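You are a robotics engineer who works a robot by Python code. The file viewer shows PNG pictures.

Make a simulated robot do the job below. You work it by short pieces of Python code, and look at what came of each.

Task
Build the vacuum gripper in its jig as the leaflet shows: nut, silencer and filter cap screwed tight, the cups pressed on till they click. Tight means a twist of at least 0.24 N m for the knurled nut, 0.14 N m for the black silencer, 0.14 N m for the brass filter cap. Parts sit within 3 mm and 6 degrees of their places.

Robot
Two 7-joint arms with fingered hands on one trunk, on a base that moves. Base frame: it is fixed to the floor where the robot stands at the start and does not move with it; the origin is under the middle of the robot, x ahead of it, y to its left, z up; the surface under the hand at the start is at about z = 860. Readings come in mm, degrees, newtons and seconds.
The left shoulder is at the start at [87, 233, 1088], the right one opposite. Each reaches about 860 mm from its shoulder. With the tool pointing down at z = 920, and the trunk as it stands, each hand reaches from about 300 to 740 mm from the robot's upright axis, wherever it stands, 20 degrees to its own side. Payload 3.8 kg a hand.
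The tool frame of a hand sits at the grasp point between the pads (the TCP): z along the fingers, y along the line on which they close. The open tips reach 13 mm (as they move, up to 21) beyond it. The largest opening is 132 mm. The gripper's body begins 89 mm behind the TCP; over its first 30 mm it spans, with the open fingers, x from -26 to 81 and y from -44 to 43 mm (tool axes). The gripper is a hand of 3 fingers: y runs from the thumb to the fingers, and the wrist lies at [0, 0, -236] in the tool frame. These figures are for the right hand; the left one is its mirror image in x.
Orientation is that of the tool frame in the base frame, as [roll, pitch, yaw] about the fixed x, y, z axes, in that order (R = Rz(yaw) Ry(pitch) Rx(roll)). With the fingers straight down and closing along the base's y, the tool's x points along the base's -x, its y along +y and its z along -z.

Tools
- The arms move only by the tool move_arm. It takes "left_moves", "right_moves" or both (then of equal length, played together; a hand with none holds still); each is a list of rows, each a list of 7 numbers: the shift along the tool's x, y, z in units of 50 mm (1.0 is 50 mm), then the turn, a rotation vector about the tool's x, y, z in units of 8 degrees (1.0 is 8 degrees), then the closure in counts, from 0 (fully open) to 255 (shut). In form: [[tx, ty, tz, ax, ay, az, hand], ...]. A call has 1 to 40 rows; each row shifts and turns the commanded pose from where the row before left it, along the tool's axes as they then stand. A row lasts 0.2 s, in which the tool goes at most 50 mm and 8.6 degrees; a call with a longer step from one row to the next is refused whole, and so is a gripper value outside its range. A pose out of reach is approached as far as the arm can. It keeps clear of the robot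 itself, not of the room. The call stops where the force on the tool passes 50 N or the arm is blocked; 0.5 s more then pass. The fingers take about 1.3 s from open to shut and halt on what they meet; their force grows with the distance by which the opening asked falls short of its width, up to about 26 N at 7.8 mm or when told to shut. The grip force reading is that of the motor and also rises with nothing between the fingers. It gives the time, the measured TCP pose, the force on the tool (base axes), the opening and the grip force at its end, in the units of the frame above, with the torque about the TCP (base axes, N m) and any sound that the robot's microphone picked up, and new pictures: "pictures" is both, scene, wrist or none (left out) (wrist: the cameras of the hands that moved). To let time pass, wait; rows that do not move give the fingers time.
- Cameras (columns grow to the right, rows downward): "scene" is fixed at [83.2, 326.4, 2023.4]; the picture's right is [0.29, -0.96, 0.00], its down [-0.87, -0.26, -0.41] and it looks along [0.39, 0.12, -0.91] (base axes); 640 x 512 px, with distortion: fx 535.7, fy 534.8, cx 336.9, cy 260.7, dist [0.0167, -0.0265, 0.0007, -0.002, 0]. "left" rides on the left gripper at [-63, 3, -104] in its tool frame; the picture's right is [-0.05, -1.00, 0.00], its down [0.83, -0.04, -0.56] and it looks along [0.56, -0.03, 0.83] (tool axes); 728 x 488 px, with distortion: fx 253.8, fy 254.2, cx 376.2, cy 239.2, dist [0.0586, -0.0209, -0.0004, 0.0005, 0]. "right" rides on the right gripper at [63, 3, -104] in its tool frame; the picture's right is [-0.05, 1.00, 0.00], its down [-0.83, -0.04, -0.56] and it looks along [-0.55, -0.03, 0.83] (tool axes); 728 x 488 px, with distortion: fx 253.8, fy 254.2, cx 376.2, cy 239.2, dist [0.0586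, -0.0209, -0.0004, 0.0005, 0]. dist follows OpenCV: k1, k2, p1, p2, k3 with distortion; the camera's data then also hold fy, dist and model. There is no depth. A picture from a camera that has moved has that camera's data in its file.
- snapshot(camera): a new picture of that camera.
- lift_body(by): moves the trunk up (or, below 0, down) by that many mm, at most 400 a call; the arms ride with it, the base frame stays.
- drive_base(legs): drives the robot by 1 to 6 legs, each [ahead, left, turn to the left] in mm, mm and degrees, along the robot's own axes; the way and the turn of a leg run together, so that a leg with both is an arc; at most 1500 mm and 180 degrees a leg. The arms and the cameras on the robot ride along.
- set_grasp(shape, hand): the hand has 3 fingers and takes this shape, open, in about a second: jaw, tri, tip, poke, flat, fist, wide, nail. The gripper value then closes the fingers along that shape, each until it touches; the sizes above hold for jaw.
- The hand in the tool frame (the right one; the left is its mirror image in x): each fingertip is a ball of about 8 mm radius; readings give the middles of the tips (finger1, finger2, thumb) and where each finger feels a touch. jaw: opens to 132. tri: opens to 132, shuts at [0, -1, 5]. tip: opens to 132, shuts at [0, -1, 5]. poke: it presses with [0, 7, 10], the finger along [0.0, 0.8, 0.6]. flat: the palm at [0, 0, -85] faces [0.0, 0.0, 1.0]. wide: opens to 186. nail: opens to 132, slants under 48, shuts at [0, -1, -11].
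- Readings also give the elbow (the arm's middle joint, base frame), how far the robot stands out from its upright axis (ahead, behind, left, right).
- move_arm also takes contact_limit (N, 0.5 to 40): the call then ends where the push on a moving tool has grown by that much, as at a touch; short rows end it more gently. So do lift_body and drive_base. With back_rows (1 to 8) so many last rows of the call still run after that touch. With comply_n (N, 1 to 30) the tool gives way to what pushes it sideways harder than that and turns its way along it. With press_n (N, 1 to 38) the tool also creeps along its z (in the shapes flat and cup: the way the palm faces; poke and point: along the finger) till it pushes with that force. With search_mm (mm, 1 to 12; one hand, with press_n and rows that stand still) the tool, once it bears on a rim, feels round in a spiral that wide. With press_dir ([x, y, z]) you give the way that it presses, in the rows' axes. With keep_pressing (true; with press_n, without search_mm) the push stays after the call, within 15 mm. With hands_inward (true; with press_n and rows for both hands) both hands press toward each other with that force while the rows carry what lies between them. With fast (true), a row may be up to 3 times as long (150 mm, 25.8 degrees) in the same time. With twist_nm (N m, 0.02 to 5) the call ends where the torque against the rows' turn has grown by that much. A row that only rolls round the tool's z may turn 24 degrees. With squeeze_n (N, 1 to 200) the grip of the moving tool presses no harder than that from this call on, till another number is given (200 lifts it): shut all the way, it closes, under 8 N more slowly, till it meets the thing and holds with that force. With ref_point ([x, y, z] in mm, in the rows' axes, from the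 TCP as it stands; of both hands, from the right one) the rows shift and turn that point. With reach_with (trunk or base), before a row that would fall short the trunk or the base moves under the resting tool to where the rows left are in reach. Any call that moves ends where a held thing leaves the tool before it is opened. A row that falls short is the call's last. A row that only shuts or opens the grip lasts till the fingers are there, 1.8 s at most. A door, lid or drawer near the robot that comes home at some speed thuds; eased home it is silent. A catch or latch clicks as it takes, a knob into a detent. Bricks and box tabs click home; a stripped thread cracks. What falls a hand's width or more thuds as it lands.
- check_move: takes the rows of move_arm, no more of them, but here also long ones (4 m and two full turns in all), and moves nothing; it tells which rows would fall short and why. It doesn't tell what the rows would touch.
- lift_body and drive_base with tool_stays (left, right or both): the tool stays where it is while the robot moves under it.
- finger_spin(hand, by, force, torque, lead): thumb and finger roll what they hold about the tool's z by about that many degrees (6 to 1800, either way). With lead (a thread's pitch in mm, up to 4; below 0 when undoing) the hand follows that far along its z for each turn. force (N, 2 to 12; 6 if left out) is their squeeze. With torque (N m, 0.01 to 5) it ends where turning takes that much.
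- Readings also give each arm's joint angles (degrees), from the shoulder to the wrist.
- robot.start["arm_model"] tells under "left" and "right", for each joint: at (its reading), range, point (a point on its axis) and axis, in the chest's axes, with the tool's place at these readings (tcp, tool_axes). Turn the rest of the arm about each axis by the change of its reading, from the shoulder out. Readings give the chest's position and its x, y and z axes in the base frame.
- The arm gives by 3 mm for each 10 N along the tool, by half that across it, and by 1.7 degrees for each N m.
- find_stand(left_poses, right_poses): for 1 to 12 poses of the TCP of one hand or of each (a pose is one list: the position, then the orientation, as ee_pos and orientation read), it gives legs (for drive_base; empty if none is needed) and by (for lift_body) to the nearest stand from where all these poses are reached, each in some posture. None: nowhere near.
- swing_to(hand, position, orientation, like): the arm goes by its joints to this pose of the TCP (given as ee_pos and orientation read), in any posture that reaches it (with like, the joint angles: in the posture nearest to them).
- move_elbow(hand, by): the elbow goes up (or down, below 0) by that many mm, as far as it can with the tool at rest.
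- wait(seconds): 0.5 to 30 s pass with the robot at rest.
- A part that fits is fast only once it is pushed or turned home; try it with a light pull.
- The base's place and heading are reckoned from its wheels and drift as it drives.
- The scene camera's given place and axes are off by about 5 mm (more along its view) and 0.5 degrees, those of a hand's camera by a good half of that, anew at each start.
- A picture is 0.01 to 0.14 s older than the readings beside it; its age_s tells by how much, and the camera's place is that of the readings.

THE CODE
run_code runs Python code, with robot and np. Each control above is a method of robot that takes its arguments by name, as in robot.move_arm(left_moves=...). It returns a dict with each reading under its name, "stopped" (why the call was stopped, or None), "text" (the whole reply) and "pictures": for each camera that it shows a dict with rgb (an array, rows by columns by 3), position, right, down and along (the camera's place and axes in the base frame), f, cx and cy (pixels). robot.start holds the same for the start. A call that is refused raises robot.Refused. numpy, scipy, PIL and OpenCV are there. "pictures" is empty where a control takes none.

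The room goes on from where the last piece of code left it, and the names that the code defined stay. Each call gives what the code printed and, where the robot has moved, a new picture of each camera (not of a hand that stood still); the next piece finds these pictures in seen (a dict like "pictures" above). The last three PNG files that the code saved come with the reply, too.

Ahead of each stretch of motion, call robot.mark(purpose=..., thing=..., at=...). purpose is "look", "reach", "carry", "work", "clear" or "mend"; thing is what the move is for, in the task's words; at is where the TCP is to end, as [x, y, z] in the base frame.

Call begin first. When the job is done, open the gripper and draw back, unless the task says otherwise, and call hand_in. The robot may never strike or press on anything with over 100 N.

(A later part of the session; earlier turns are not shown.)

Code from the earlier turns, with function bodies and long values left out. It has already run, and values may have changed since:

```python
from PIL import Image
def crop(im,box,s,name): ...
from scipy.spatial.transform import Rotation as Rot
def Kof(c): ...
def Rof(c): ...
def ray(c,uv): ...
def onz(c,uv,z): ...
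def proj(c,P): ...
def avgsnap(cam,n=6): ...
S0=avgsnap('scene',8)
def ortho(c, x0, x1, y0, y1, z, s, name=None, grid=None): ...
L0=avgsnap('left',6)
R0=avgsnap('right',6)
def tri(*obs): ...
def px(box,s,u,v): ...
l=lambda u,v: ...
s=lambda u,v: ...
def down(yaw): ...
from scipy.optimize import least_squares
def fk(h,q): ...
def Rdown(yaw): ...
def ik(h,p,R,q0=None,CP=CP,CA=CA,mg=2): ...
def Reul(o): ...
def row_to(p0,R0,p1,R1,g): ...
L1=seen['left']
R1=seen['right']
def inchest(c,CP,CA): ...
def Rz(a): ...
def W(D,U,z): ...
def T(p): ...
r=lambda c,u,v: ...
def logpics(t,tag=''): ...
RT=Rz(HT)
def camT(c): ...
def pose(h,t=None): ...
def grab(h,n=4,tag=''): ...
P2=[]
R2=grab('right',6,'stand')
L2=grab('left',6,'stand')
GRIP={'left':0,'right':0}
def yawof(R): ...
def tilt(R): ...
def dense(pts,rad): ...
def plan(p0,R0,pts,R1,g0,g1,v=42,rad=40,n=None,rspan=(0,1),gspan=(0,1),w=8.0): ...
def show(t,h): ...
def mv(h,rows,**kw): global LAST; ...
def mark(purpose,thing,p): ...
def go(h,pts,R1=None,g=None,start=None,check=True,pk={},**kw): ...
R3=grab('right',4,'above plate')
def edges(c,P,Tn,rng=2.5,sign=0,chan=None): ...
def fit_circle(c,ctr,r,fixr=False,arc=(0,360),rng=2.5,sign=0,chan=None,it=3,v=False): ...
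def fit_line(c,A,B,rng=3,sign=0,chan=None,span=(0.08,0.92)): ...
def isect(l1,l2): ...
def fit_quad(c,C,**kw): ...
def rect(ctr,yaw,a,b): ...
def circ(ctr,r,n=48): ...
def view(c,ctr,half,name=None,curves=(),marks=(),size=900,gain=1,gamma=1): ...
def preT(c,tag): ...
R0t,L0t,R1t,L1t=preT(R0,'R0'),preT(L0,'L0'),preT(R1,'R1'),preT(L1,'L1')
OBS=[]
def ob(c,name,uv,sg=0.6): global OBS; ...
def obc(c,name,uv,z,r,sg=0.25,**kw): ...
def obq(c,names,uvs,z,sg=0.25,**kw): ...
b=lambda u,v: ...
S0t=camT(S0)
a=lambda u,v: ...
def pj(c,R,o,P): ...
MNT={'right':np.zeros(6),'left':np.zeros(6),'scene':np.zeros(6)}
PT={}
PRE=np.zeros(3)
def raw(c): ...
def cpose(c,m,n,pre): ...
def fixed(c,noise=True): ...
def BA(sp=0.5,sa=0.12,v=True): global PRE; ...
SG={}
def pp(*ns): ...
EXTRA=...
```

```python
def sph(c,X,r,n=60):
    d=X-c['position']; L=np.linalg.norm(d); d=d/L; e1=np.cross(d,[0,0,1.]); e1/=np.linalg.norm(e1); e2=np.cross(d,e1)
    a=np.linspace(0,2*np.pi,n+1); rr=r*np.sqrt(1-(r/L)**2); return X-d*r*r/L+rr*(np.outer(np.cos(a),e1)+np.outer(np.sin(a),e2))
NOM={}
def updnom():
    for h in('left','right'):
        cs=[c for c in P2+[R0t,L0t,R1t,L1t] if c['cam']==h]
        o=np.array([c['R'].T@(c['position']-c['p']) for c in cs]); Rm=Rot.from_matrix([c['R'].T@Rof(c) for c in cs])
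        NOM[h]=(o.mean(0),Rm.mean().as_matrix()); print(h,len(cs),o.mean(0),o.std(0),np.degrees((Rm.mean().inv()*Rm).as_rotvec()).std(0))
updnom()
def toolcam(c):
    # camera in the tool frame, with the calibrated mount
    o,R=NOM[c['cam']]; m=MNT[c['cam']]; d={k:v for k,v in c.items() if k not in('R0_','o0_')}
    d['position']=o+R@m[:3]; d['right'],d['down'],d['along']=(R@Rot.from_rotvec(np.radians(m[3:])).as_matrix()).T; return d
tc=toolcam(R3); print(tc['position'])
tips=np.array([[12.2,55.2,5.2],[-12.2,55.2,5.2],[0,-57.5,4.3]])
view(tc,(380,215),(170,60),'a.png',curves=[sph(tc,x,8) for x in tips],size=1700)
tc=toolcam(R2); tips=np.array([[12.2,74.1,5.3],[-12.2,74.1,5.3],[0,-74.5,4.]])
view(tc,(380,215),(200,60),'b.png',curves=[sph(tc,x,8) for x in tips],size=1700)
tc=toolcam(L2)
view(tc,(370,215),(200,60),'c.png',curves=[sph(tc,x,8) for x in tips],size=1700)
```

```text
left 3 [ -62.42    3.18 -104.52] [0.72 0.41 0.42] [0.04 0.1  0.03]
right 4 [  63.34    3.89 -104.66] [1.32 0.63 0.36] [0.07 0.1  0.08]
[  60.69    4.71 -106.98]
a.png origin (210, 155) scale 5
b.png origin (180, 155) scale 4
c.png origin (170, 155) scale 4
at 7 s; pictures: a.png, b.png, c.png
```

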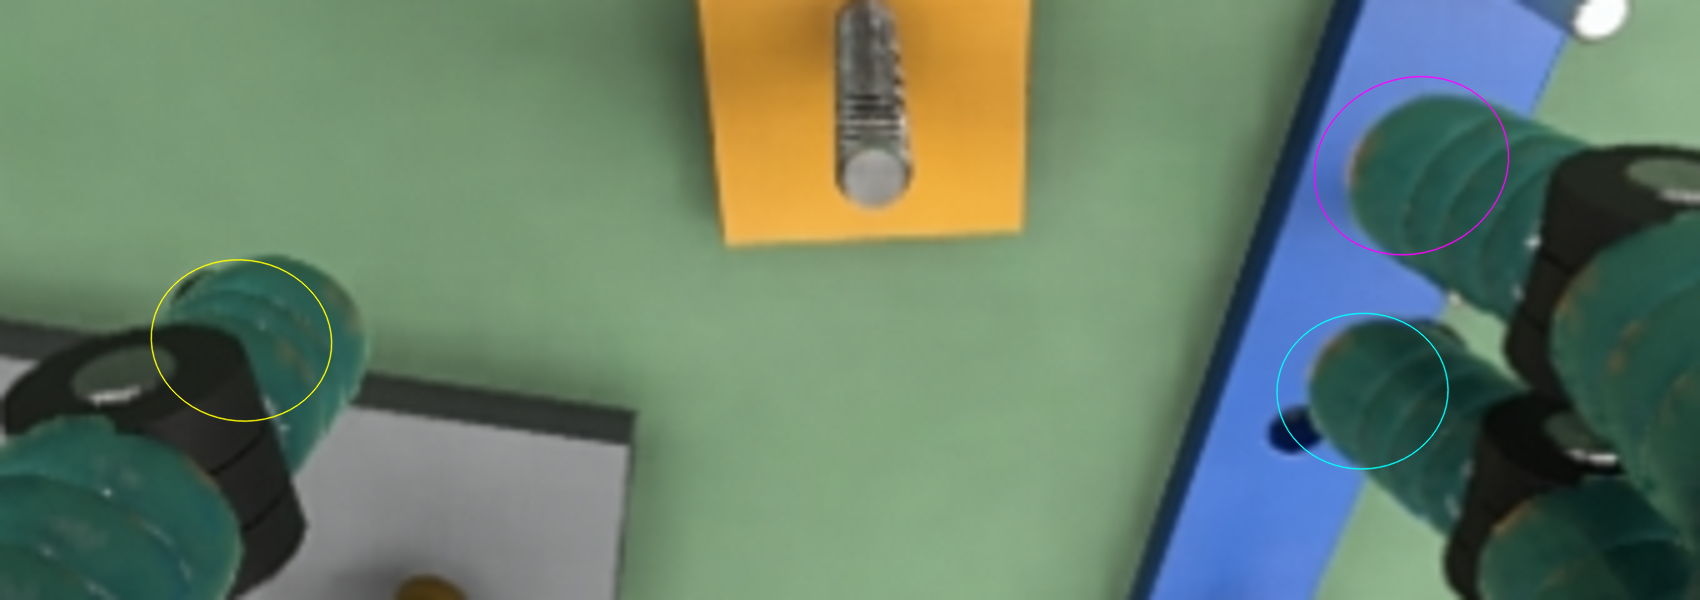

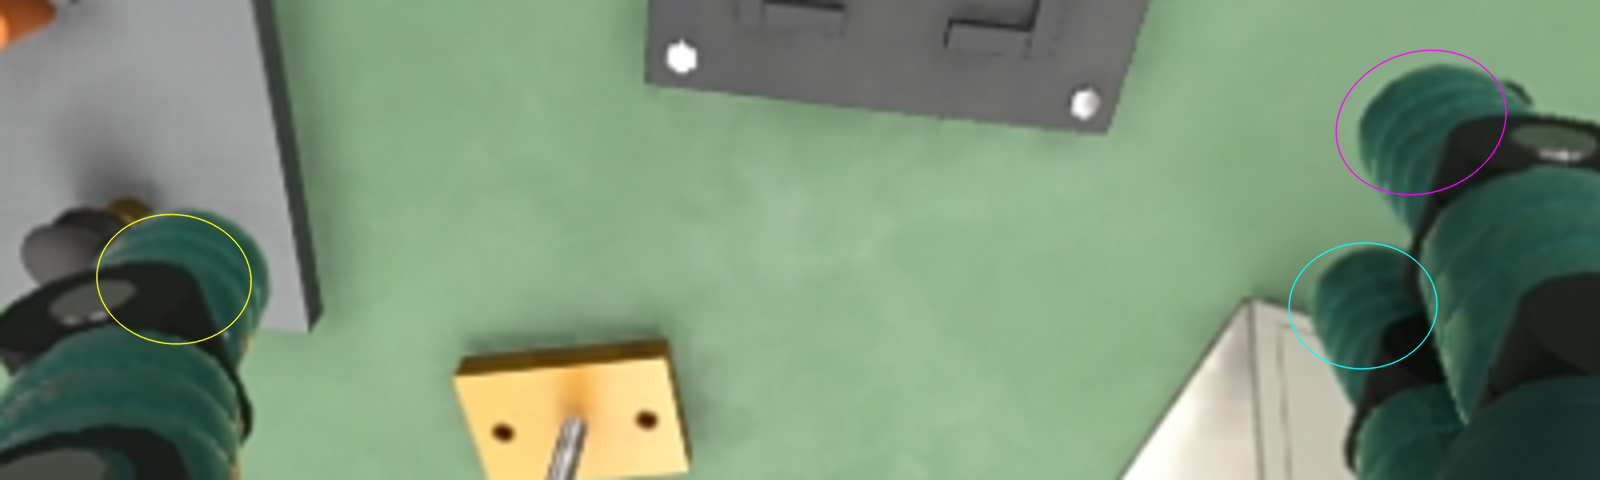

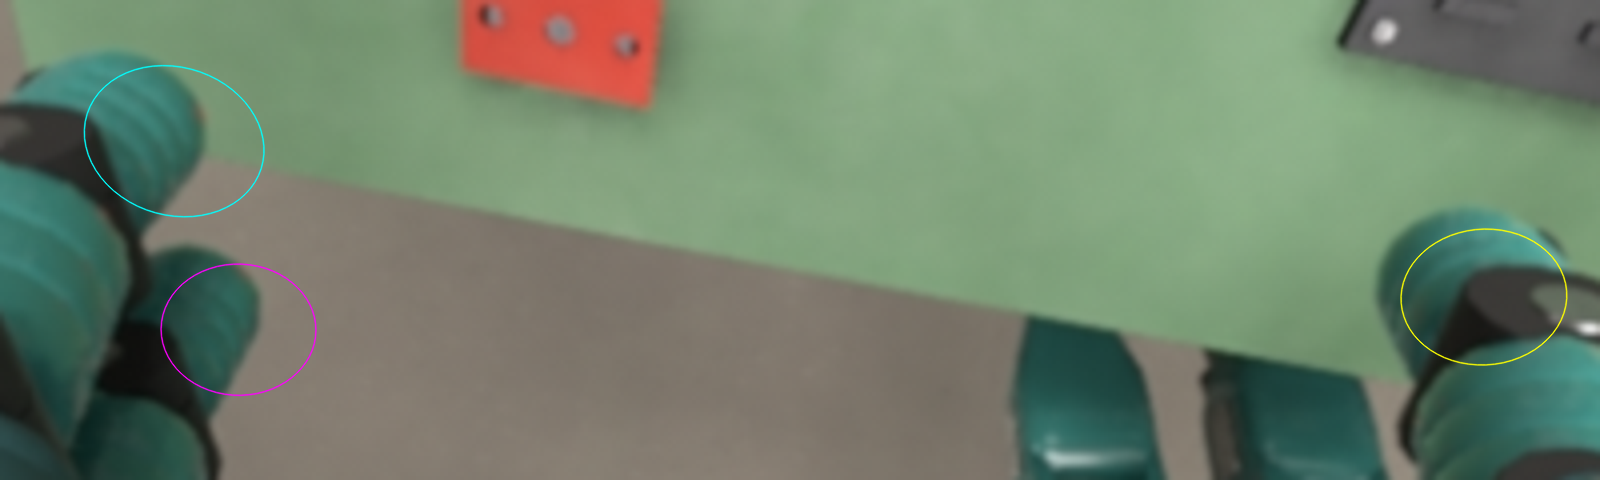

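```python
def zat(c,uv,xy):
    d=ray(c,[uv])[0]; o=c['position']; t_=((np.array(xy[:2])-o[:2])@d[:2])/(d[:2]@d[:2]); X=o+t_*d
    return X[2],np.linalg.norm(X[:2]-xy[:2])
f2=fixed(R2); f3=fixed(R3); f1=fixed(R1t)
print(zat(f2,px((220,220),8,1016,158),PT['pNL']),zat(f2,px((220,220),8,607,193),PT['pNR']),zat(f1,px((312,90),4,1518,695),PT['pNL']))
print('tray',zat(f2,px((0,0),5,1305,1163),PT['tFL']),zat(f3,px((0,0),3,1011,712),PT['tFL']))
JC=np.mean([PT[k] for k in('sNL','sNR','sFL','sFR')],0); print(JC)
view(f3,(120,40),(110,60),'a.png',size=1600,gain=1.8)
o=ortho(f2,570,670,155,275,871,10); Image.fromarray(np.clip(o*2.0,0,255).astype(np.uint8)).save('b.png')
```

```text
(np.float64(859.90812855126), np.float64(0.16893844398203342)) (np.float64(858.8002966152419), np.float64(0.5125738274298257)) (np.float64(860.3378630855634), np.float64(0.675794303347597))
tray (np.float64(857.6188207390747), np.float64(0.49798791342394394)) (np.float64(859.834482639763), np.float64(0.49117475426806173))
[620.57 215.99 870.98]
a.png origin (10, -20) scale 7
at 7 s; pictures: a.png, b.png
```

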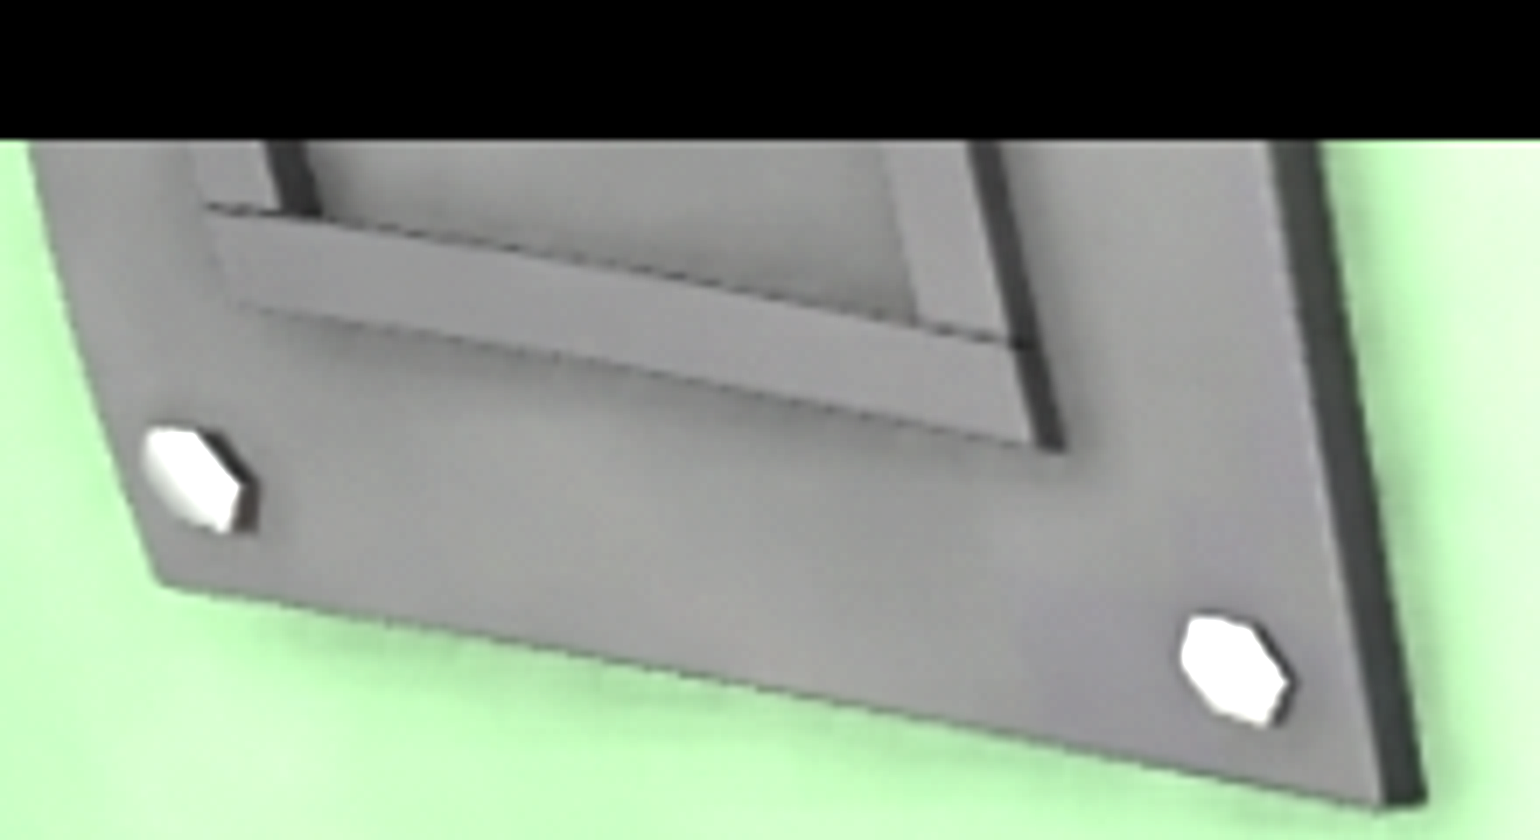

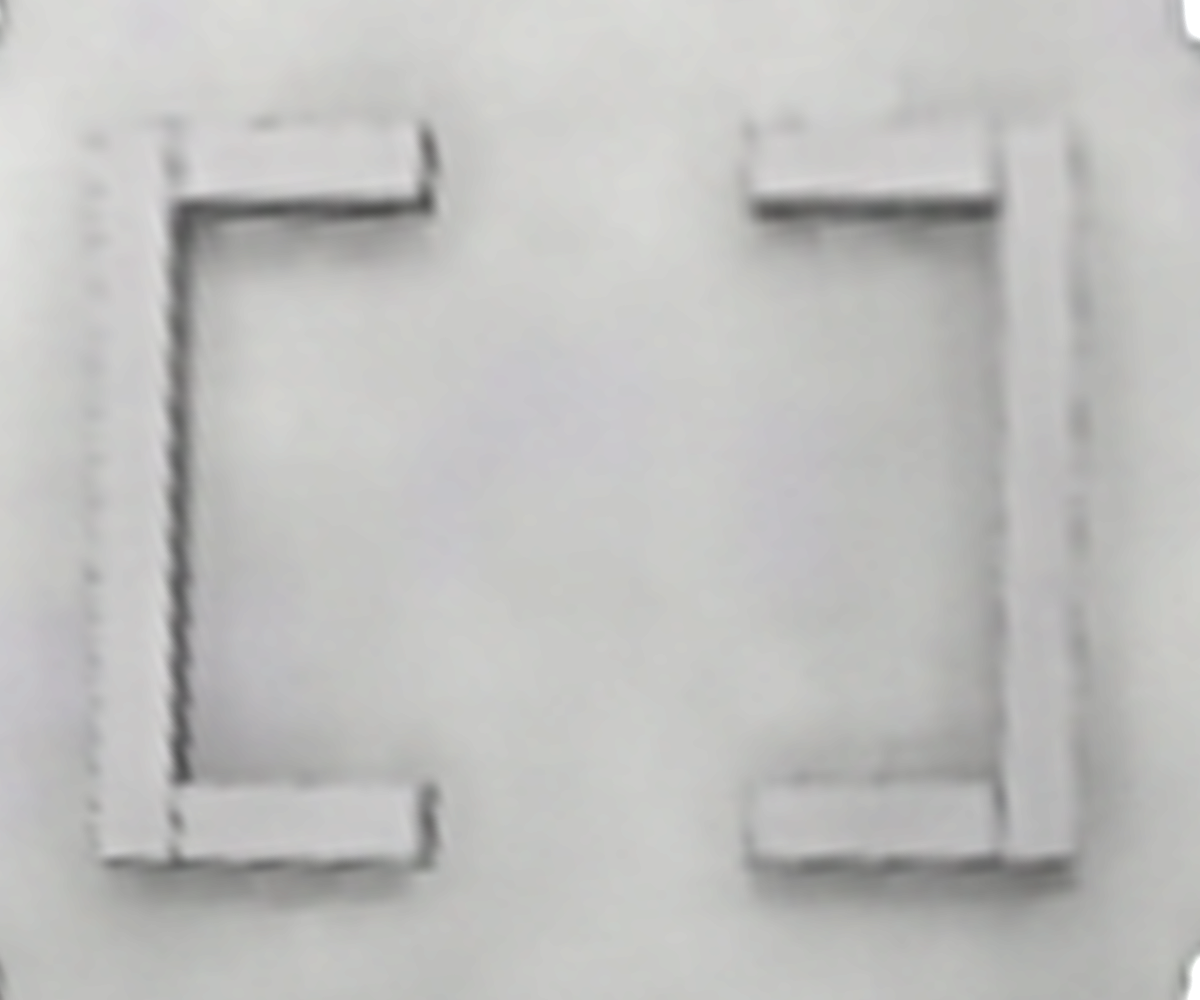

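```python
pc=(PT['hL']+PT['hR'])/2
go('right',[[pc[0]-0.5,pc[1],950],[pc[0]-0.5,pc[1],886]],102.7,g=100,pk=dict(v=35))
R4=grab('right',4,'at plate')
view(R4,(376,220),(200,180),'a.png',size=1300)
```

```text
right p [818.33 117.14 883.7 ] yaw 102.8 tilt [-0.05 -0.22] F [0.8  0.08 0.6 ] M [0.02 0.05 0.02] w 76.6 gf 0.0 stop: None
   > right joints allow a turn about the tool's z of: [140.0, -200.0]
   tips [[12.5, 45.4, 6.5], [-11.8, 45.1, 5.7], [-1.0, -45.4, 3.7]] q [92.0, 26.2, -69.8, 43.8, 83.8, -86.5, 32.6]
a.png origin (176, 40) scale 3
at 8 s; pictures: scene, right, a.png
```

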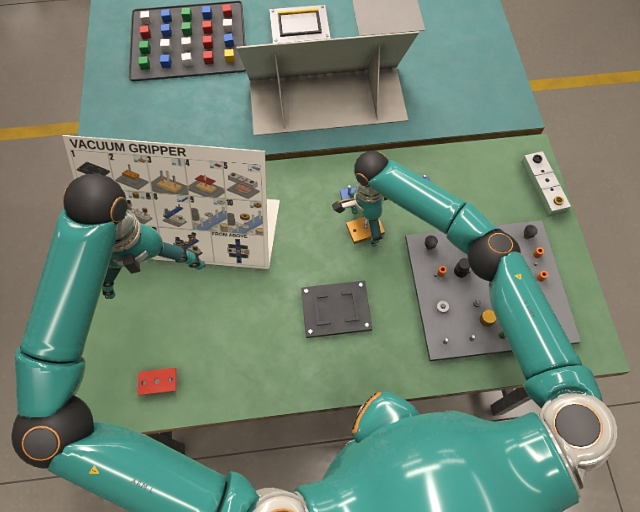

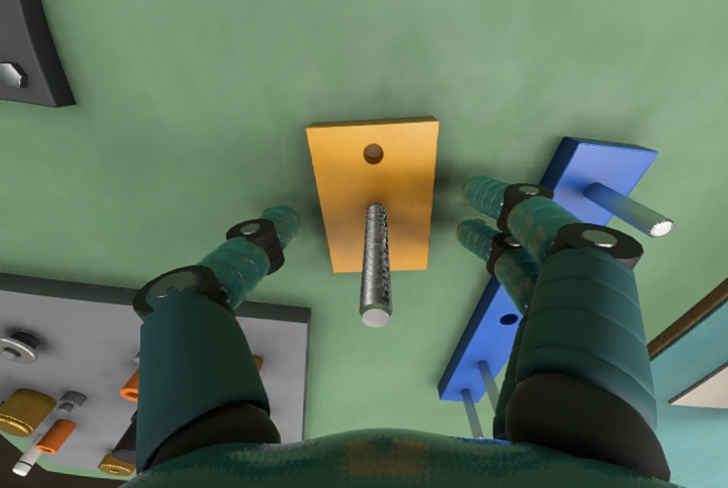

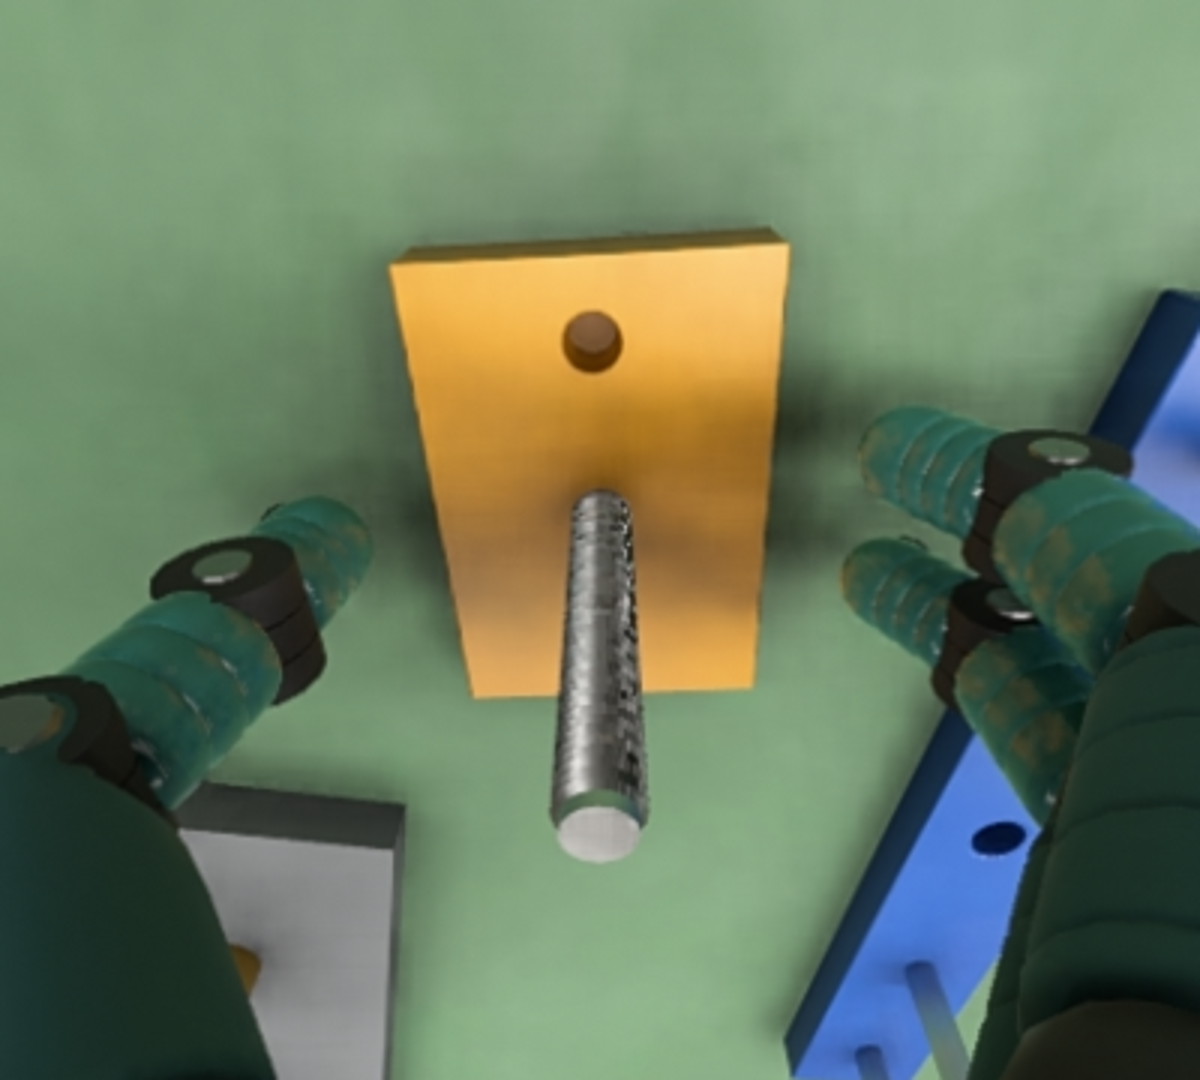

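```python
def campose(c):
    o,R=NOM[c['cam']]; Rt=Rof(c)@R.T; return c['position']-Rt@o,Rt
updnom()
for c in (R0t,R1t,R2,R3,R4):
    p,R=campose(c); print(c['tag'],p,'%.2f'%yawof(R),tilt(R),' ee',c['p'],'%.2f'%yawof(c['R']),tilt(c['R']))
a=lambda u,v:px((176,40),3,u,v)
obq(R4,['pNL','pFL','pFR','pNR'],[a(389,267),a(790,244),a(753,686),a(473,697)],873,chan=(1,0,-0.3))
obc(R4,'hL',a(593,341),873,4.2); obc(R4,'stud',a(598,833),940,4,sg=0.4); obc(R4,'barhole',a(998,838),870,5.5); obc(R4,'b1',(661,228),906,2.5,sg=.6)
ob(R4,'tFL',a(394,849)); ob(R4,'barNL',(578.5,142),1); ob(R4,'barFL',(658.5,151),1)
BA(0.7,0.12); pp('hL','hR','pNL','pFL','pFR','pNR','stud','sNR','sFL')
```

```text
left 3 [ -62.42    3.18 -104.52] [0.72 0.41 0.42] [0.04 0.1  0.03]
right 5 [  63.27    4.01 -104.66] [1.19 0.61 0.32] [0.06 0.09 0.07]
R0 [ 395.15 -190.2   987.46] 155.82 [-0.02 -0.06]  ee [ 396.08 -189.85  987.5 ] 155.80 [0. 0.]
R1 [ 397.01 -190.72 1074.07] 155.78 [-0.31  0.33]  ee [ 395.31 -190.6  1073.8 ] 155.80 [-0.46  0.2 ]
stand [ 625.14  177.32 1076.96] 189.57 [-0.1  0.2]  ee [ 624.31  176.49 1076.5 ] 189.60 [-0.13  0.18]
above plate [811.63 121.17 984.93] 102.79 [-0.14 -0.01]  ee [813.18 119.34 985.6 ] 102.80 [ 0.02 -0.1 ]
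at plate [818.93 116.98 883.67] 102.84 [-0.04 -0.21]  ee [818.33 117.14 883.7 ] 102.80 [-0.05 -0.22]
at plate ['pNL', 'pFL', 'pFR', 'pNR']  [79.91 55.56 80.12 55.47] 0.9601126874407981
at plate hL [812.76 148.17 873.  ] r 4.48 rms 0.04 shift [-0.36  0.44]
at plate stud [818.71 121.12 940.  ] r 3.99 rms 0.06 shift [0.21 0.61]
at plate barhole [924.25  51.27 870.  ] r 5.88 rms 0.09 shift [-0.    0.16]
at plate b1 [919.54 147.79 906.  ] r 3.25 rms 0.23 shift [-0.17  0.5 ]
right [ 0.07  3.84 -0.6   0.25 -0.03 -0.07] +- [0.89 1.45 1.81 0.09 0.13 0.17]
left [-1.05 -0.91  4.53 -0.28 -0.07  0.32] +- [1.85 1.94 2.03 0.18 0.15 0.18]
scene [ -2.15  -4.29 -10.46   0.35  -0.05  -0.57] +- [4.16 4.61 3.8  0.23 0.21 0.23]
pre [-2.67  0.36  0.08] cost 96.42404753237625 dof 233
right above plate n [ 0.5  -0.44  0.8  -0.12 -0.15 -0.  ] rms 0.29 []
right stand n [ 0.12 -0.    0.22 -0.02 -0.03  0.03] rms 0.23 []
right R1 n [-0.62  0.13 -0.51  0.02  0.25 -0.  ] rms 0.38 []
right R0 n [ 0.6  -0.11  0.18  0.02 -0.04 -0.01] rms 0.62 [('pNR', np.float64(1.8))]
left L0 n [ 0.62  0.39  0.89 -0.06 -0.04  0.06] rms 0.48 [('white', np.float64(1.2))]
left L1 n [-0.62 -0.41 -1.12  0.05  0.08 -0.04] rms 0.42 []
scene S0 n [-0.    0.02  0.09 -0.01 -0.01  0.02] rms 0.28 []
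left stand n [-0.13  0.05 -0.01  0.01 -0.   -0.06] rms 0.19 []
right at plate n [-0.47  0.38 -0.55 -0.01  0.05 -0.01] rms 0.23 []
hL       [812.56 146.03 874.33] +- [0.89 0.86 2.42]
hR       [824.99  90.99 874.34] +- [1.   0.9  2.42]
pNL      [782.68 151.49 874.34] +- [0.85 0.83 2.42]
pFL      [837.14 163.8  874.34] +- [0.96 0.93 2.42]
pFR      [854.79  85.56 874.35] +- [0.95 0.91 2.42]
pNR      [800.42  73.33 874.34] +- [0.82 0.82 2.41]
stud     [818.77 118.57 941.52] +- [0.86 0.87 2.31]
sNR      [571.91 150.73 872.44] +- [0.87 0.9  2.43]
sFL      [670.55 279.22 872.44] +- [1.05 1.09 2.43]
at 8 s; pictures: none, as the robot has not moved
```

```python
def avgpose(c):
    p,R=campose(c); Rm=Rot.from_matrix([R,c['R']]).mean().as_matrix(); return (p+c['p'])/2,Rm
def useavg(c):
    p,R=avgpose(c); o,Rc=NOM[c['cam']]; c['R0_']=R@Rc; c['o0_']=p+R@o
def truepose(c):
    # TCP pose from the adjusted camera pose
    f=fixed(c); tc=toolcam(c); R=Rof(f)@Rof(tc).T; return f['position']-R@tc['position'],R
for c in P2+[R0t,L0t,R1t,L1t]:
    if c['cam']!='scene': useavg(c)
BA(0.5,0.08,v=False)
p,R=truepose(R4); print(p,yawof(R),tilt(R))
pc=(PT['hL']+PT['hR'])/2; print(pc)
rows=plan(p,R,[[pc[0],pc[1],876.2]],Rdown(102.7),100,112,n=3)+[[0,0,0,0,0,0,255]]
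mv('right',rows)
R5=grab('right',4,'plate gripped'); useavg(R5); print(avgpose(R5)[0])
```

```text
right [-0.37  4.11 -0.4   0.24 -0.04 -0.09] +- [0.77 1.38 1.78 0.08 0.12 0.17]
left [-0.35 -0.97  4.54 -0.31 -0.06  0.32] +- [1.67 1.9  2.01 0.17 0.14 0.17]
scene [ -2.13  -4.56 -10.13   0.34  -0.02  -0.6 ] +- [4.06 4.52 3.45 0.21 0.19 0.21]
pre [-2.69  0.35  0.08] cost 96.653742172004 dof 233
[818.49 117.03 883.18] 102.82672459252701 [-0.07 -0.22]
[818.52 117.78 874.45]
right p [820.03 120.43 878.  ] yaw 102.8 tilt [0.03 0.31] F [-1.28 -0.41 -0.1 ] M [-0.   -0.03 -0.01] w 49.6 gf 26.1 stop: None
   > right_touch: [[11.9, 25.8, 5.0], [-12.6, 25.6, 4.1], [-0.2, -30.6, 3.4]]
   > right joints allow a turn about the tool's z of: [140.0, -200.0]
   tips [[11.8, 31.3, 4.8], [-11.9, 31.6, 4.1], [0.5, -36.8, 4.9]] q [91.6, 25.5, -69.7, 42.9, 83.6, -85.5, 32.3]
[819.25 120.78 877.78]
at 11 s; pictures: scene, right
```

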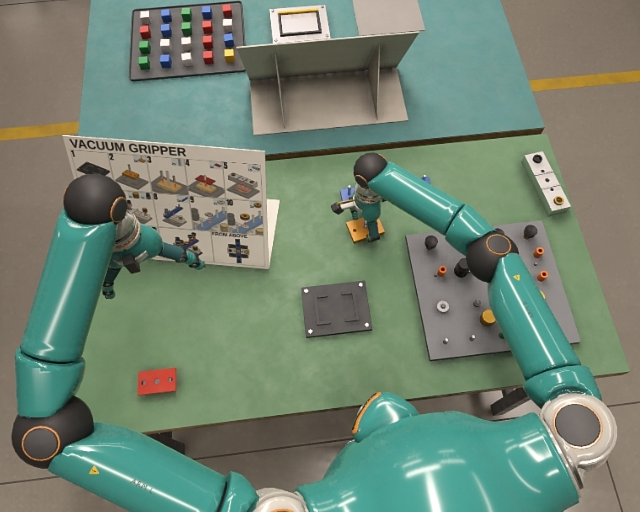

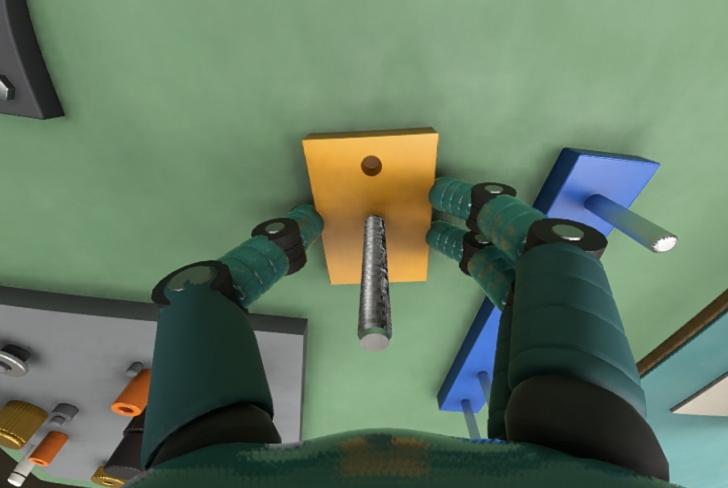

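```python
def fitplate(c,ctr,yaw,z=None):
    # c: camera in some frame; returns plate pose fitted to top-face edges, hole, stud top
    x=np.r_[ctr,0,0,yaw]
    for it in range(4):
        R=Rot.from_euler('xyz',x[3:],degrees=True).as_matrix(); Ps=[];Ts=[]
        C=rect([0,0,0],0,80,56)
        for i in range(4):
            for u in np.linspace(.04,.96,24):
                P=C[i]+u*(C[(i+1)%4]-C[i])
                if i in(0,2) and -22<P[0]<20: continue
                if i==3 and abs(P[1])<12: continue
                Ps.append(P);Ts.append((C[(i+1)%4]-C[i])/np.linalg.norm(C[(i+1)%4]-C[i]))
        n1=len(Ps)
        for cc,r_ in (((28,0,0),4.45),((0,0,67),4.0)):
            for a in np.linspace(0,2*np.pi,20,endpoint=False): Ps.append(np.array(cc)+r_*np.array([np.cos(a),np.sin(a),0])); Ts.append([-np.sin(a),np.cos(a),0])
        Ps=np.array(Ps);Ts=np.array(Ts)
        e,s_,n=edges(c,Ps@R.T+x[:3],Ts@R.T,6 if it==0 else 2,chan=(1,0.0,-0.1))
        ok=s_>4
        f=lambda x:((proj(c,Ps[ok]@Rot.from_euler('xyz',x[3:],degrees=True).as_matrix().T+x[:3])-e[ok])*n[ok]).sum(1)
        s=least_squares(f,x,loss='cauchy',f_scale=0.4); x=s.x
    return x,np.median(np.abs(s.fun)),ok.sum()
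def flip(c):
    # tool frame with z up: (x, -y, -z)
    d=dict(c); F=np.array([1,-1,-1.])
    for k in('position','right','down','along'): d[k]=c[k]*F
    return d
tc=flip(toolcam(R5)); print(tc['position'])
print(fitplate(tc,[-2.5,2,-3],0))
f=fixed(R4); print(fitplate(f,pc,102.7))
```

```text
[ 60.1   -3.48 107.27]
(array([-2.55,  0.82, -2.63,  0.43,  0.31, -0.24]), np.float64(0.1976498260345035), np.int64(97))
(array([818.49, 117.92, 874.6 ,  -0.01,  -0.05, 102.7 ]), np.float64(0.15138253917459654), np.int64(100))
at 11 s; pictures: none, as the robot has not moved
```

```python
def toolpos(h): o,R=NOM[h]; return o+R@MNT[h][:3]
src=BA.__code__
EXM=[lambda M:(((NOM['right'][0]+NOM['right'][1]@M[0][:3])[1])-1.9)/0.35]
import inspect
def BA(sp=0.5,sa=0.08,v=True):
    global PRE
    cams=[]; 
    for o in OBS:
        if not any(o[0] is c for c in cams): cams.append(o[0])
    names=sorted({o[1] for o in OBS if sum(p[1]==o[1] for p in OBS)>1})
    for n in names:
        if n not in PT: PT[n]=tri(*[(fixed(o[0]),o[2]) for o in OBS if o[1]==n])[0]
    ix={n:i for i,n in enumerate(names)}; hs=['right','left','scene']
    G=[]
    for c in cams:
        oo=[o for o in OBS if o[0] is c and o[1] in ix]; G.append((np.array([ix[o[1]] for o in oo],int),np.array([o[2] for o in oo]).reshape(-1,2),np.array([o[3] for o in oo])))
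    x0=np.r_[np.concatenate([MNT[h] for h in hs]),PRE,np.concatenate([c.get('n',np.zeros(6)) for c in cams]),np.concatenate([PT[n] for n in names])]
    nc=len(cams); sm=np.array([[3,3,3,.35,.35,.35]]*2+[[8,8,8,.6,.6,.6]]).ravel()
    cache={}
    def f(x,parts=False):
        M=x[:18].reshape(3,6); pre=x[18:21]; N=x[21:21+6*nc].reshape(nc,6); P=x[21+6*nc:].reshape(-1,3); out=[]
        for j,(c,n,(i,uv,sg)) in enumerate(zip(cams,N,G)):
            m=M[hs.index(c['cam'])]; key=m.tobytes()+n.tobytes()+pre.tobytes()
            if j not in cache or cache[j][0]!=key: cache[j]=(key,cpose(c,m,n,pre))
            R,o=cache[j][1]; e=(pj(c,R,o,P[i])-uv)
            if parts: out.append(e); continue
            e=e/sg[:,None]; k=np.linalg.norm(e,axis=1,keepdims=True); out.append((e/(1+(k/2.5)**2)**.25).ravel())
        if parts: return out
        D={n:P[ix[n]] for n in names}
        return np.concatenate(out+[x[:18]/sm,pre/[8,8,1],(N/np.array([sp]*3+[sa]*3)).ravel()]+[np.atleast_1d(g(D)) for g in EXTRA]+[np.atleast_1d(g(M)) for g in EXM])
    s=least_squares(f,x0,method='lm'); x=s.x
    C=np.sqrt(np.diag(np.linalg.inv(s.jac.T@s.jac)))
    for i,h in enumerate(hs): MNT[h]=x[6*i:6*i+6]; print(h,MNT[h],'+-',C[6*i:6*i+6],toolpos(h) if h!='scene' else '')
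    PRE=x[18:21]; print('pre',PRE,'cost',2*s.cost,'dof',len(s.fun)-len(x))
    E=f(x,True)
    for j,c in enumerate(cams):
        c['n']=x[21+6*j:27+6*j]; e=np.linalg.norm(E[j],axis=1)
        if v and len(e): print(c['cam'],c['tag'],'n',c['n'],'rms %.2f'%np.sqrt((e**2).mean()),[(names[G[j][0][k]],float(round(e[k],1))) for k in np.where(e>1.2)[0]])
    for n in names:
        k=21+6*nc+3*ix[n]; PT[n]=x[k:k+3]; SG[n]=C[k:k+3]
BA(v=False)
JC=np.mean([PT[k] for k in('sNL','sNR','sFL','sFR')],0); e_=PT['sFL']+PT['sFR']-PT['sNL']-PT['sNR']; e2=PT['sFL']+PT['sNL']-PT['sFR']-PT['sNR']
print(JC,np.degrees(np.arctan2(e_[1],e_[0])),np.degrees(np.arctan2(-e2[0],e2[1])),e_/2,e2/2)
CMD={'right':(np.array([819,120.3,878.3]),Rot.from_euler('xyz',[0.25,-0.03,0],degrees=True).as_matrix()@Rdown(102.8))}
print(tilt(CMD['right'][1]))
def go(h,pts,R1=None,g=None,check=True,pk={},pre=[],post=[],**kw):
    p0,R0=CMD[h]
    if R1 is None: R1=R0
    if np.isscalar(R1): R1=Rdown(R1)
    rows=pre+plan(p0,R0,pts,R1,pre[-1][6] if pre else GRIP[h],GRIP[h] if g is None else g,**pk)+post
    if check:
        c=robot.check_move(**{h+'_moves':rows})['text']
        if not c.startswith('every row'): print('CHECK',c); return None
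    t=mv(h,rows,**kw)
    if t['stopped'] or 'press_n' in kw or 'comply_n' in kw: CMD[h]=pose(h); print('   CMD reset')
    else: CMD[h]=(np.array(pts[-1],float),R1)
    return t
def look(h,tag,n=4):
    c=grab(h,n,tag); useavg(c); p,R=avgpose(c); print('look',tag,p,'%.2f'%yawof(R),tilt(R),'vs cmd',p-CMD[h][0],np.degrees(Rot.from_matrix(R@CMD[h][1].T).as_rotvec())); return c
tgt=JC+[2.45,2.55,0]; tgt[2]=898
mark('carry','base plate',[tgt[0],tgt[1],886])
go('right',[[819,120.3,918],[tgt[0],tgt[1],918],tgt],90.1,pk=dict(v=38,rad=25,rspan=(.1,.9)))
R6=look('right','plate over jig')
```

```text
right [-1.67  4.29 -0.6   0.27  0.06 -0.19] +- [0.32 1.38 1.77 0.08 0.11 0.16] [  60.13    2.17 -107.54]
left [ 1.02 -0.12  5.22 -0.35 -0.01  0.22] +- [1.5  1.84 1.97 0.17 0.14 0.16] [ -59.68    2.   -100.11]
scene [-0.61 -5.03 -8.25  0.3  -0.06 -0.72] +- [3.97 4.51 3.3  0.21 0.19 0.2 ] 
pre [-1.25  0.61  0.09] cost 100.11530868974482 dof 234
[620.33 213.38 873.36] 0.02037400710501575 0.053859193538023 [98.19  0.03 -0.  ] [ -0.12 128.32  -0.01]
[0.03 0.25]
right p [625.77 216.07 898.2 ] yaw 89.7 tilt [ 0.1 -0. ] F [-0.15  0.4  -1.4 ] M [0.   0.01 0.02] w 49.5 gf 25.8 stop: None
   > right_touch: [[11.8, 25.8, 6.1], [-12.4, 26.9, 5.1], [-0.3, -30.5, 4.0]]
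   > right joints allow a turn about the tool's z of: [80.0, -260.0]
   tips [[11.8, 31.3, 4.8], [-11.9, 31.6, 4.1], [0.5, -36.8, 4.9]] q [90.7, 27.1, -70.5, 88.6, 81.8, -90.6, 89.0]
look plate over jig [624.81 217.1  897.64] 89.83 [0.09 0.03] vs cmd [ 2.03  1.17 -0.36] [ 0.03 -0.09 -0.27]
at 13 s; pictures: scene, right
```

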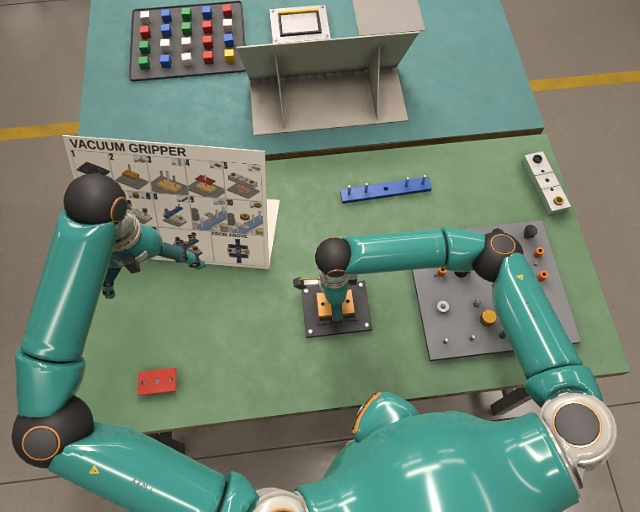

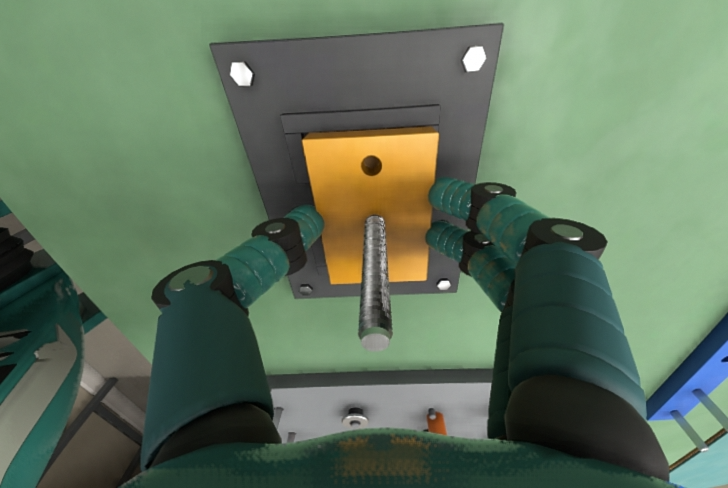

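```python
f=fixed(R6)
view(f,(360,160),(170,150),'a.png',size=1400,gain=1.3,marks=[PT[k] for k in('sNL','sNR','sFL','sFR')],curves=[np.vstack([q,q[:1]]) for q in [rect([JC[0],JC[1],875],0,74,98),rect([JC[0],JC[1],870],0,118,148)]])
tc=flip(toolcam(R6)); print(fitplate(tc,[-2.5,2,-3],0))
```

```text
a.png origin (190, 10) scale 4
(array([-2.35,  1.89, -2.47,  0.51,  0.16, -0.1 ]), np.float64(0.11533661409049734), np.int64(99))
at 13 s; pictures: a.png
```

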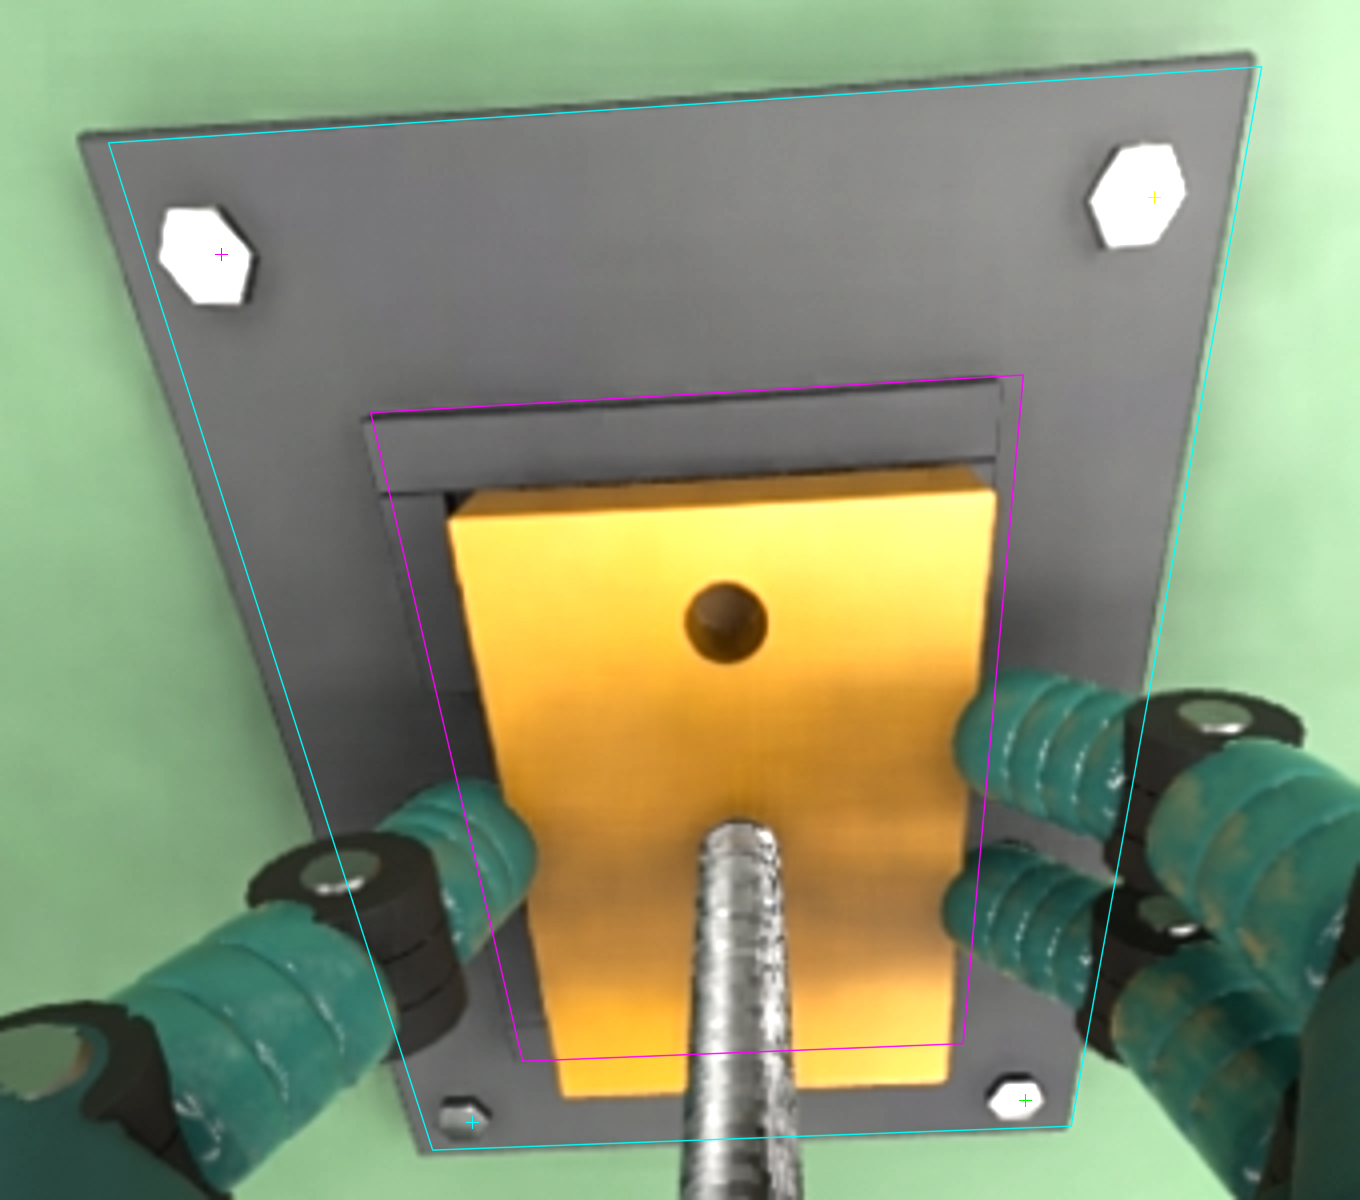

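```python
def fit_hex(c,ctr,rng=3,r=5.0):
    x=np.array([ctr[0],ctr[1],r]); z=ctr[2]
    ang=np.radians(np.arange(6)*60+30); 
    for it in range(3):
        Ps=[];Ts=[];Ns=[]
        for a in ang:
            n=np.array([np.cos(a),np.sin(a),0]); t_=np.array([-n[1],n[0],0])
            for u in (-.25,0,.25): Ps.append(np.array([x[0],x[1],z])+n*x[2]*.866+t_*u*x[2]); Ts.append(t_); Ns.append(n)
        Ps,Ts,Ns=map(np.array,(Ps,Ts,Ns))
        # bright inside
        uv=proj(c,Ps); d=proj(c,Ps+.05*Ts)-uv; nr=np.c_[d[:,1],-d[:,0]]; sg=-np.sign((nr*(proj(c,Ps+.05*Ns)-uv)).sum(1))[0]
        e,s_,n=edges(c,Ps,Ts,rng if it==0 else 1.5,sign=sg); ok=s_>3
        if ok.sum()<9: return None
        Q=onz(c,e[ok],z)
        s=least_squares(lambda x:((Q[:,:2]-x[:2])*Ns[ok,:2]).sum(1)-x[2]*.866,x,loss='soft_l1',f_scale=.15); x=s.x
    return np.array([x[0],x[1],z]),x[2],np.std(s.fun)
def obs_screws(c,names=('sNL','sNR','sFL','sFR'),uvs={},rng=3,sg=0.25):
    f=fixed(c)
    for n in names:
        g=onz(f,[uvs[n]],PT[n][2]) if n in uvs else PT[n]
        r_=fit_hex(f,g,rng)
        if r_ is None: print(n,'fail'); continue
        print(c['tag'],n,r_[0]-PT[n],'r %.2f rms %.2f'%r_[1:])
        if r_[2]<0.3: ob(c,n,proj(f,r_[0]),sg)
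a=lambda u,v:px((190,10),4,u,v)
obs_screws(R6,uvs=dict(sNL=a(206,255),sFL=a(1137,196),sNR=a(463,1123),sFR=a(1016,1101)))
obs_screws(R2); obs_screws(R3,('sNR','sFR')); obs_screws(R4,('sFR',))
BA()
JC=np.mean([PT[k] for k in('sNL','sNR','sFL','sFR')],0); e_=PT['sFL']+PT['sFR']-PT['sNL']-PT['sNR']; e2=PT['sFL']+PT['sNL']-PT['sFR']-PT['sNR']
print(JC,np.degrees(np.arctan2(e_[1],e_[0])),np.degrees(np.arctan2(-e2[0],e2[1])),e_/2,e2/2)
p,R=truepose(R6); print(p,yawof(R),tilt(R))
x,_,_=fitplate(fixed(R6),p+[-2,-2.4,-2.5],89.8); print(x,x[:3]-JC)
```

```text
plate over jig sNL [-1.82 -0.23  0.  ] r 4.78 rms 0.07
plate over jig sNR [-1.55  0.39  0.  ] r 4.37 rms 0.28
plate over jig sFL [-1.69  0.14  0.  ] r 4.79 rms 0.08
plate over jig sFR [-1.45 -0.06  0.  ] r 4.85 rms 0.12
stand sNL [0.04 0.07 0.  ] r 4.92 rms 0.27
stand sNR [-0.09  0.12  0.  ] r 4.66 rms 0.12
stand sFL [0.2  0.03 0.  ] r 4.83 rms 0.22
stand sFR [0.31 0.21 0.  ] r 5.01 rms 0.13
above plate sNR [-0.58 -0.29  0.  ] r 4.68 rms 0.11
above plate sFR [-0.49 -0.24  0.  ] r 4.78 rms 0.12
at plate sFR [-0.83 -0.2   0.  ] r 4.69 rms 0.08
right [-1.54  3.35 -0.84  0.24  0.13 -0.29] +- [0.3  1.27 1.76 0.07 0.08 0.11] [  61.03    2.35 -107.22]
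left [ 0.04  0.82  5.73 -0.36  0.04  0.1 ] +- [1.24 1.69 1.9  0.16 0.12 0.13] [ -58.57    2.93 -100.22]
scene [ -0.42  -3.58 -10.21   0.33  -0.1   -0.83] +- [3.89 4.45 2.94 0.21 0.18 0.16] 
pre [-1.12 -0.6   0.09] cost 108.2478364661277 dof 244
right above plate n [ 0.12 -0.05  0.47 -0.06 -0.05 -0.02] rms 0.28 []
right stand n [-0.38  0.35  0.35  0.02 -0.02  0.06] rms 0.23 []
right R1 n [-0.17  0.18 -0.41  0.04  0.16 -0.03] rms 0.42 []
right R0 n [ 0.2  -0.17  0.14 -0.01 -0.02 -0.01] rms 0.63 [('pNR', 1.8)]
left L0 n [ 0.51  0.22  0.63 -0.03 -0.05  0.04] rms 0.53 [('white', 1.3)]
left L1 n [-0.54 -0.23 -0.75  0.03  0.08 -0.01] rms 0.47 []
scene S0 n [-0.    0.    0.04 -0.01 -0.01  0.01] rms 0.28 []
left stand n [-0.09  0.01 -0.01  0.01 -0.01 -0.04] rms 0.22 []
right at plate n [-0.11 -0.09 -0.59 -0.01  0.02  0.02] rms 0.21 []
right plate over jig n [ 0.46 -0.21  0.11 -0.03 -0.   -0.01] rms 0.15 []
[619.44 213.82 872.95] 0.226321055929605 0.22274570852789052 [98.47  0.39  0.02] [ -0.5  128.45  -0.04]
[625.27 216.84 897.77] 89.81836064550548 [0.1 0. ]
[623.68 215.33 895.01   0.42   0.19  89.83] [ 4.24  1.51 22.06]
at 13 s; pictures: none, as the robot has not moved
```

```python
def rel(h,d,dyaw=0,**kw):
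    p,R=CMD[h]; return go(h,[p+np.array(d,float)],Rz(dyaw)@R,**kw)
def locate(c,names,uv=None):
    # camera pose noise from known landmarks (jig screws), others fixed
    oo=[o for o in OBS if o[0] is c and o[1] in names]
    P=np.array([PT[o[1]] for o in oo]); U=np.array([o[2] for o in oo]); sg=np.array([o[3] for o in oo])
    def f(n):
        R,o=cpose(c,MNT[c['cam']],n,PRE); return np.r_[((pj(c,R,o,P)-U)/sg[:,None]).ravel(),n/np.array([.6]*3+[.08]*3)]
    s=least_squares(f,np.zeros(6)); c['n']=s.x; print('n',s.x,'res',s.fun[:-6])
SCR=('sNL','sNR','sFL','sFR')
rel('right',[-4.2,-1.5,-4],0.4,pk=dict(n=3))
R7=look('right','plate low'); obs_screws(R7); locate(R7,SCR)
p,R=truepose(R7); x,_,_=fitplate(fixed(R7),p+[-2,-2.4,-2.5],90.2); print(p,x,x[:3]-JC)
```

```text
right p [620.83 215.33 893.9 ] yaw 89.8 tilt [ 0.1 -0. ] F [ 0.57  0.29 -2.  ] M [ 0.03 -0.03 -0.01] w 49.5 gf 25.8 stop: None
   > right_touch: [[11.8, 25.5, 5.1], [-12.0, 25.3, 4.7], [0.1, -29.6, 4.2]]
   > right joints allow a turn about the tool's z of: [80.0, -260.0]
   tips [[11.8, 31.3, 4.8], [-11.9, 31.6, 4.1], [0.5, -36.8, 4.9]] q [90.2, 27.3, -70.7, 89.7, 81.5, -90.4, 89.7]
look plate low [620.45 215.6  893.88] 89.87 [0.15 0.03] vs cmd [ 1.87  1.17 -0.12] [ 0.03 -0.15 -0.63]
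plate low sNL [-0.04 -0.34  0.  ] r 4.74 rms 0.06
plate low sNR [-0.14  0.53  0.  ] r 4.22 rms 0.35
plate low sFL [-0.31 -0.42  0.  ] r 4.78 rms 0.07
plate low sFR [-0.32 -0.31  0.  ] r 4.90 rms 0.18
n [0.19 0.31 0.27 0.03 0.   0.03] res [-0.28  0.27  0.31 -0.07  0.01 -0.38]
[620.68 215.97 894.11] [619.08 214.46 891.33   0.4    0.11  89.9 ] [-0.36  0.63 18.38]
at 14 s; pictures: scene, right
```

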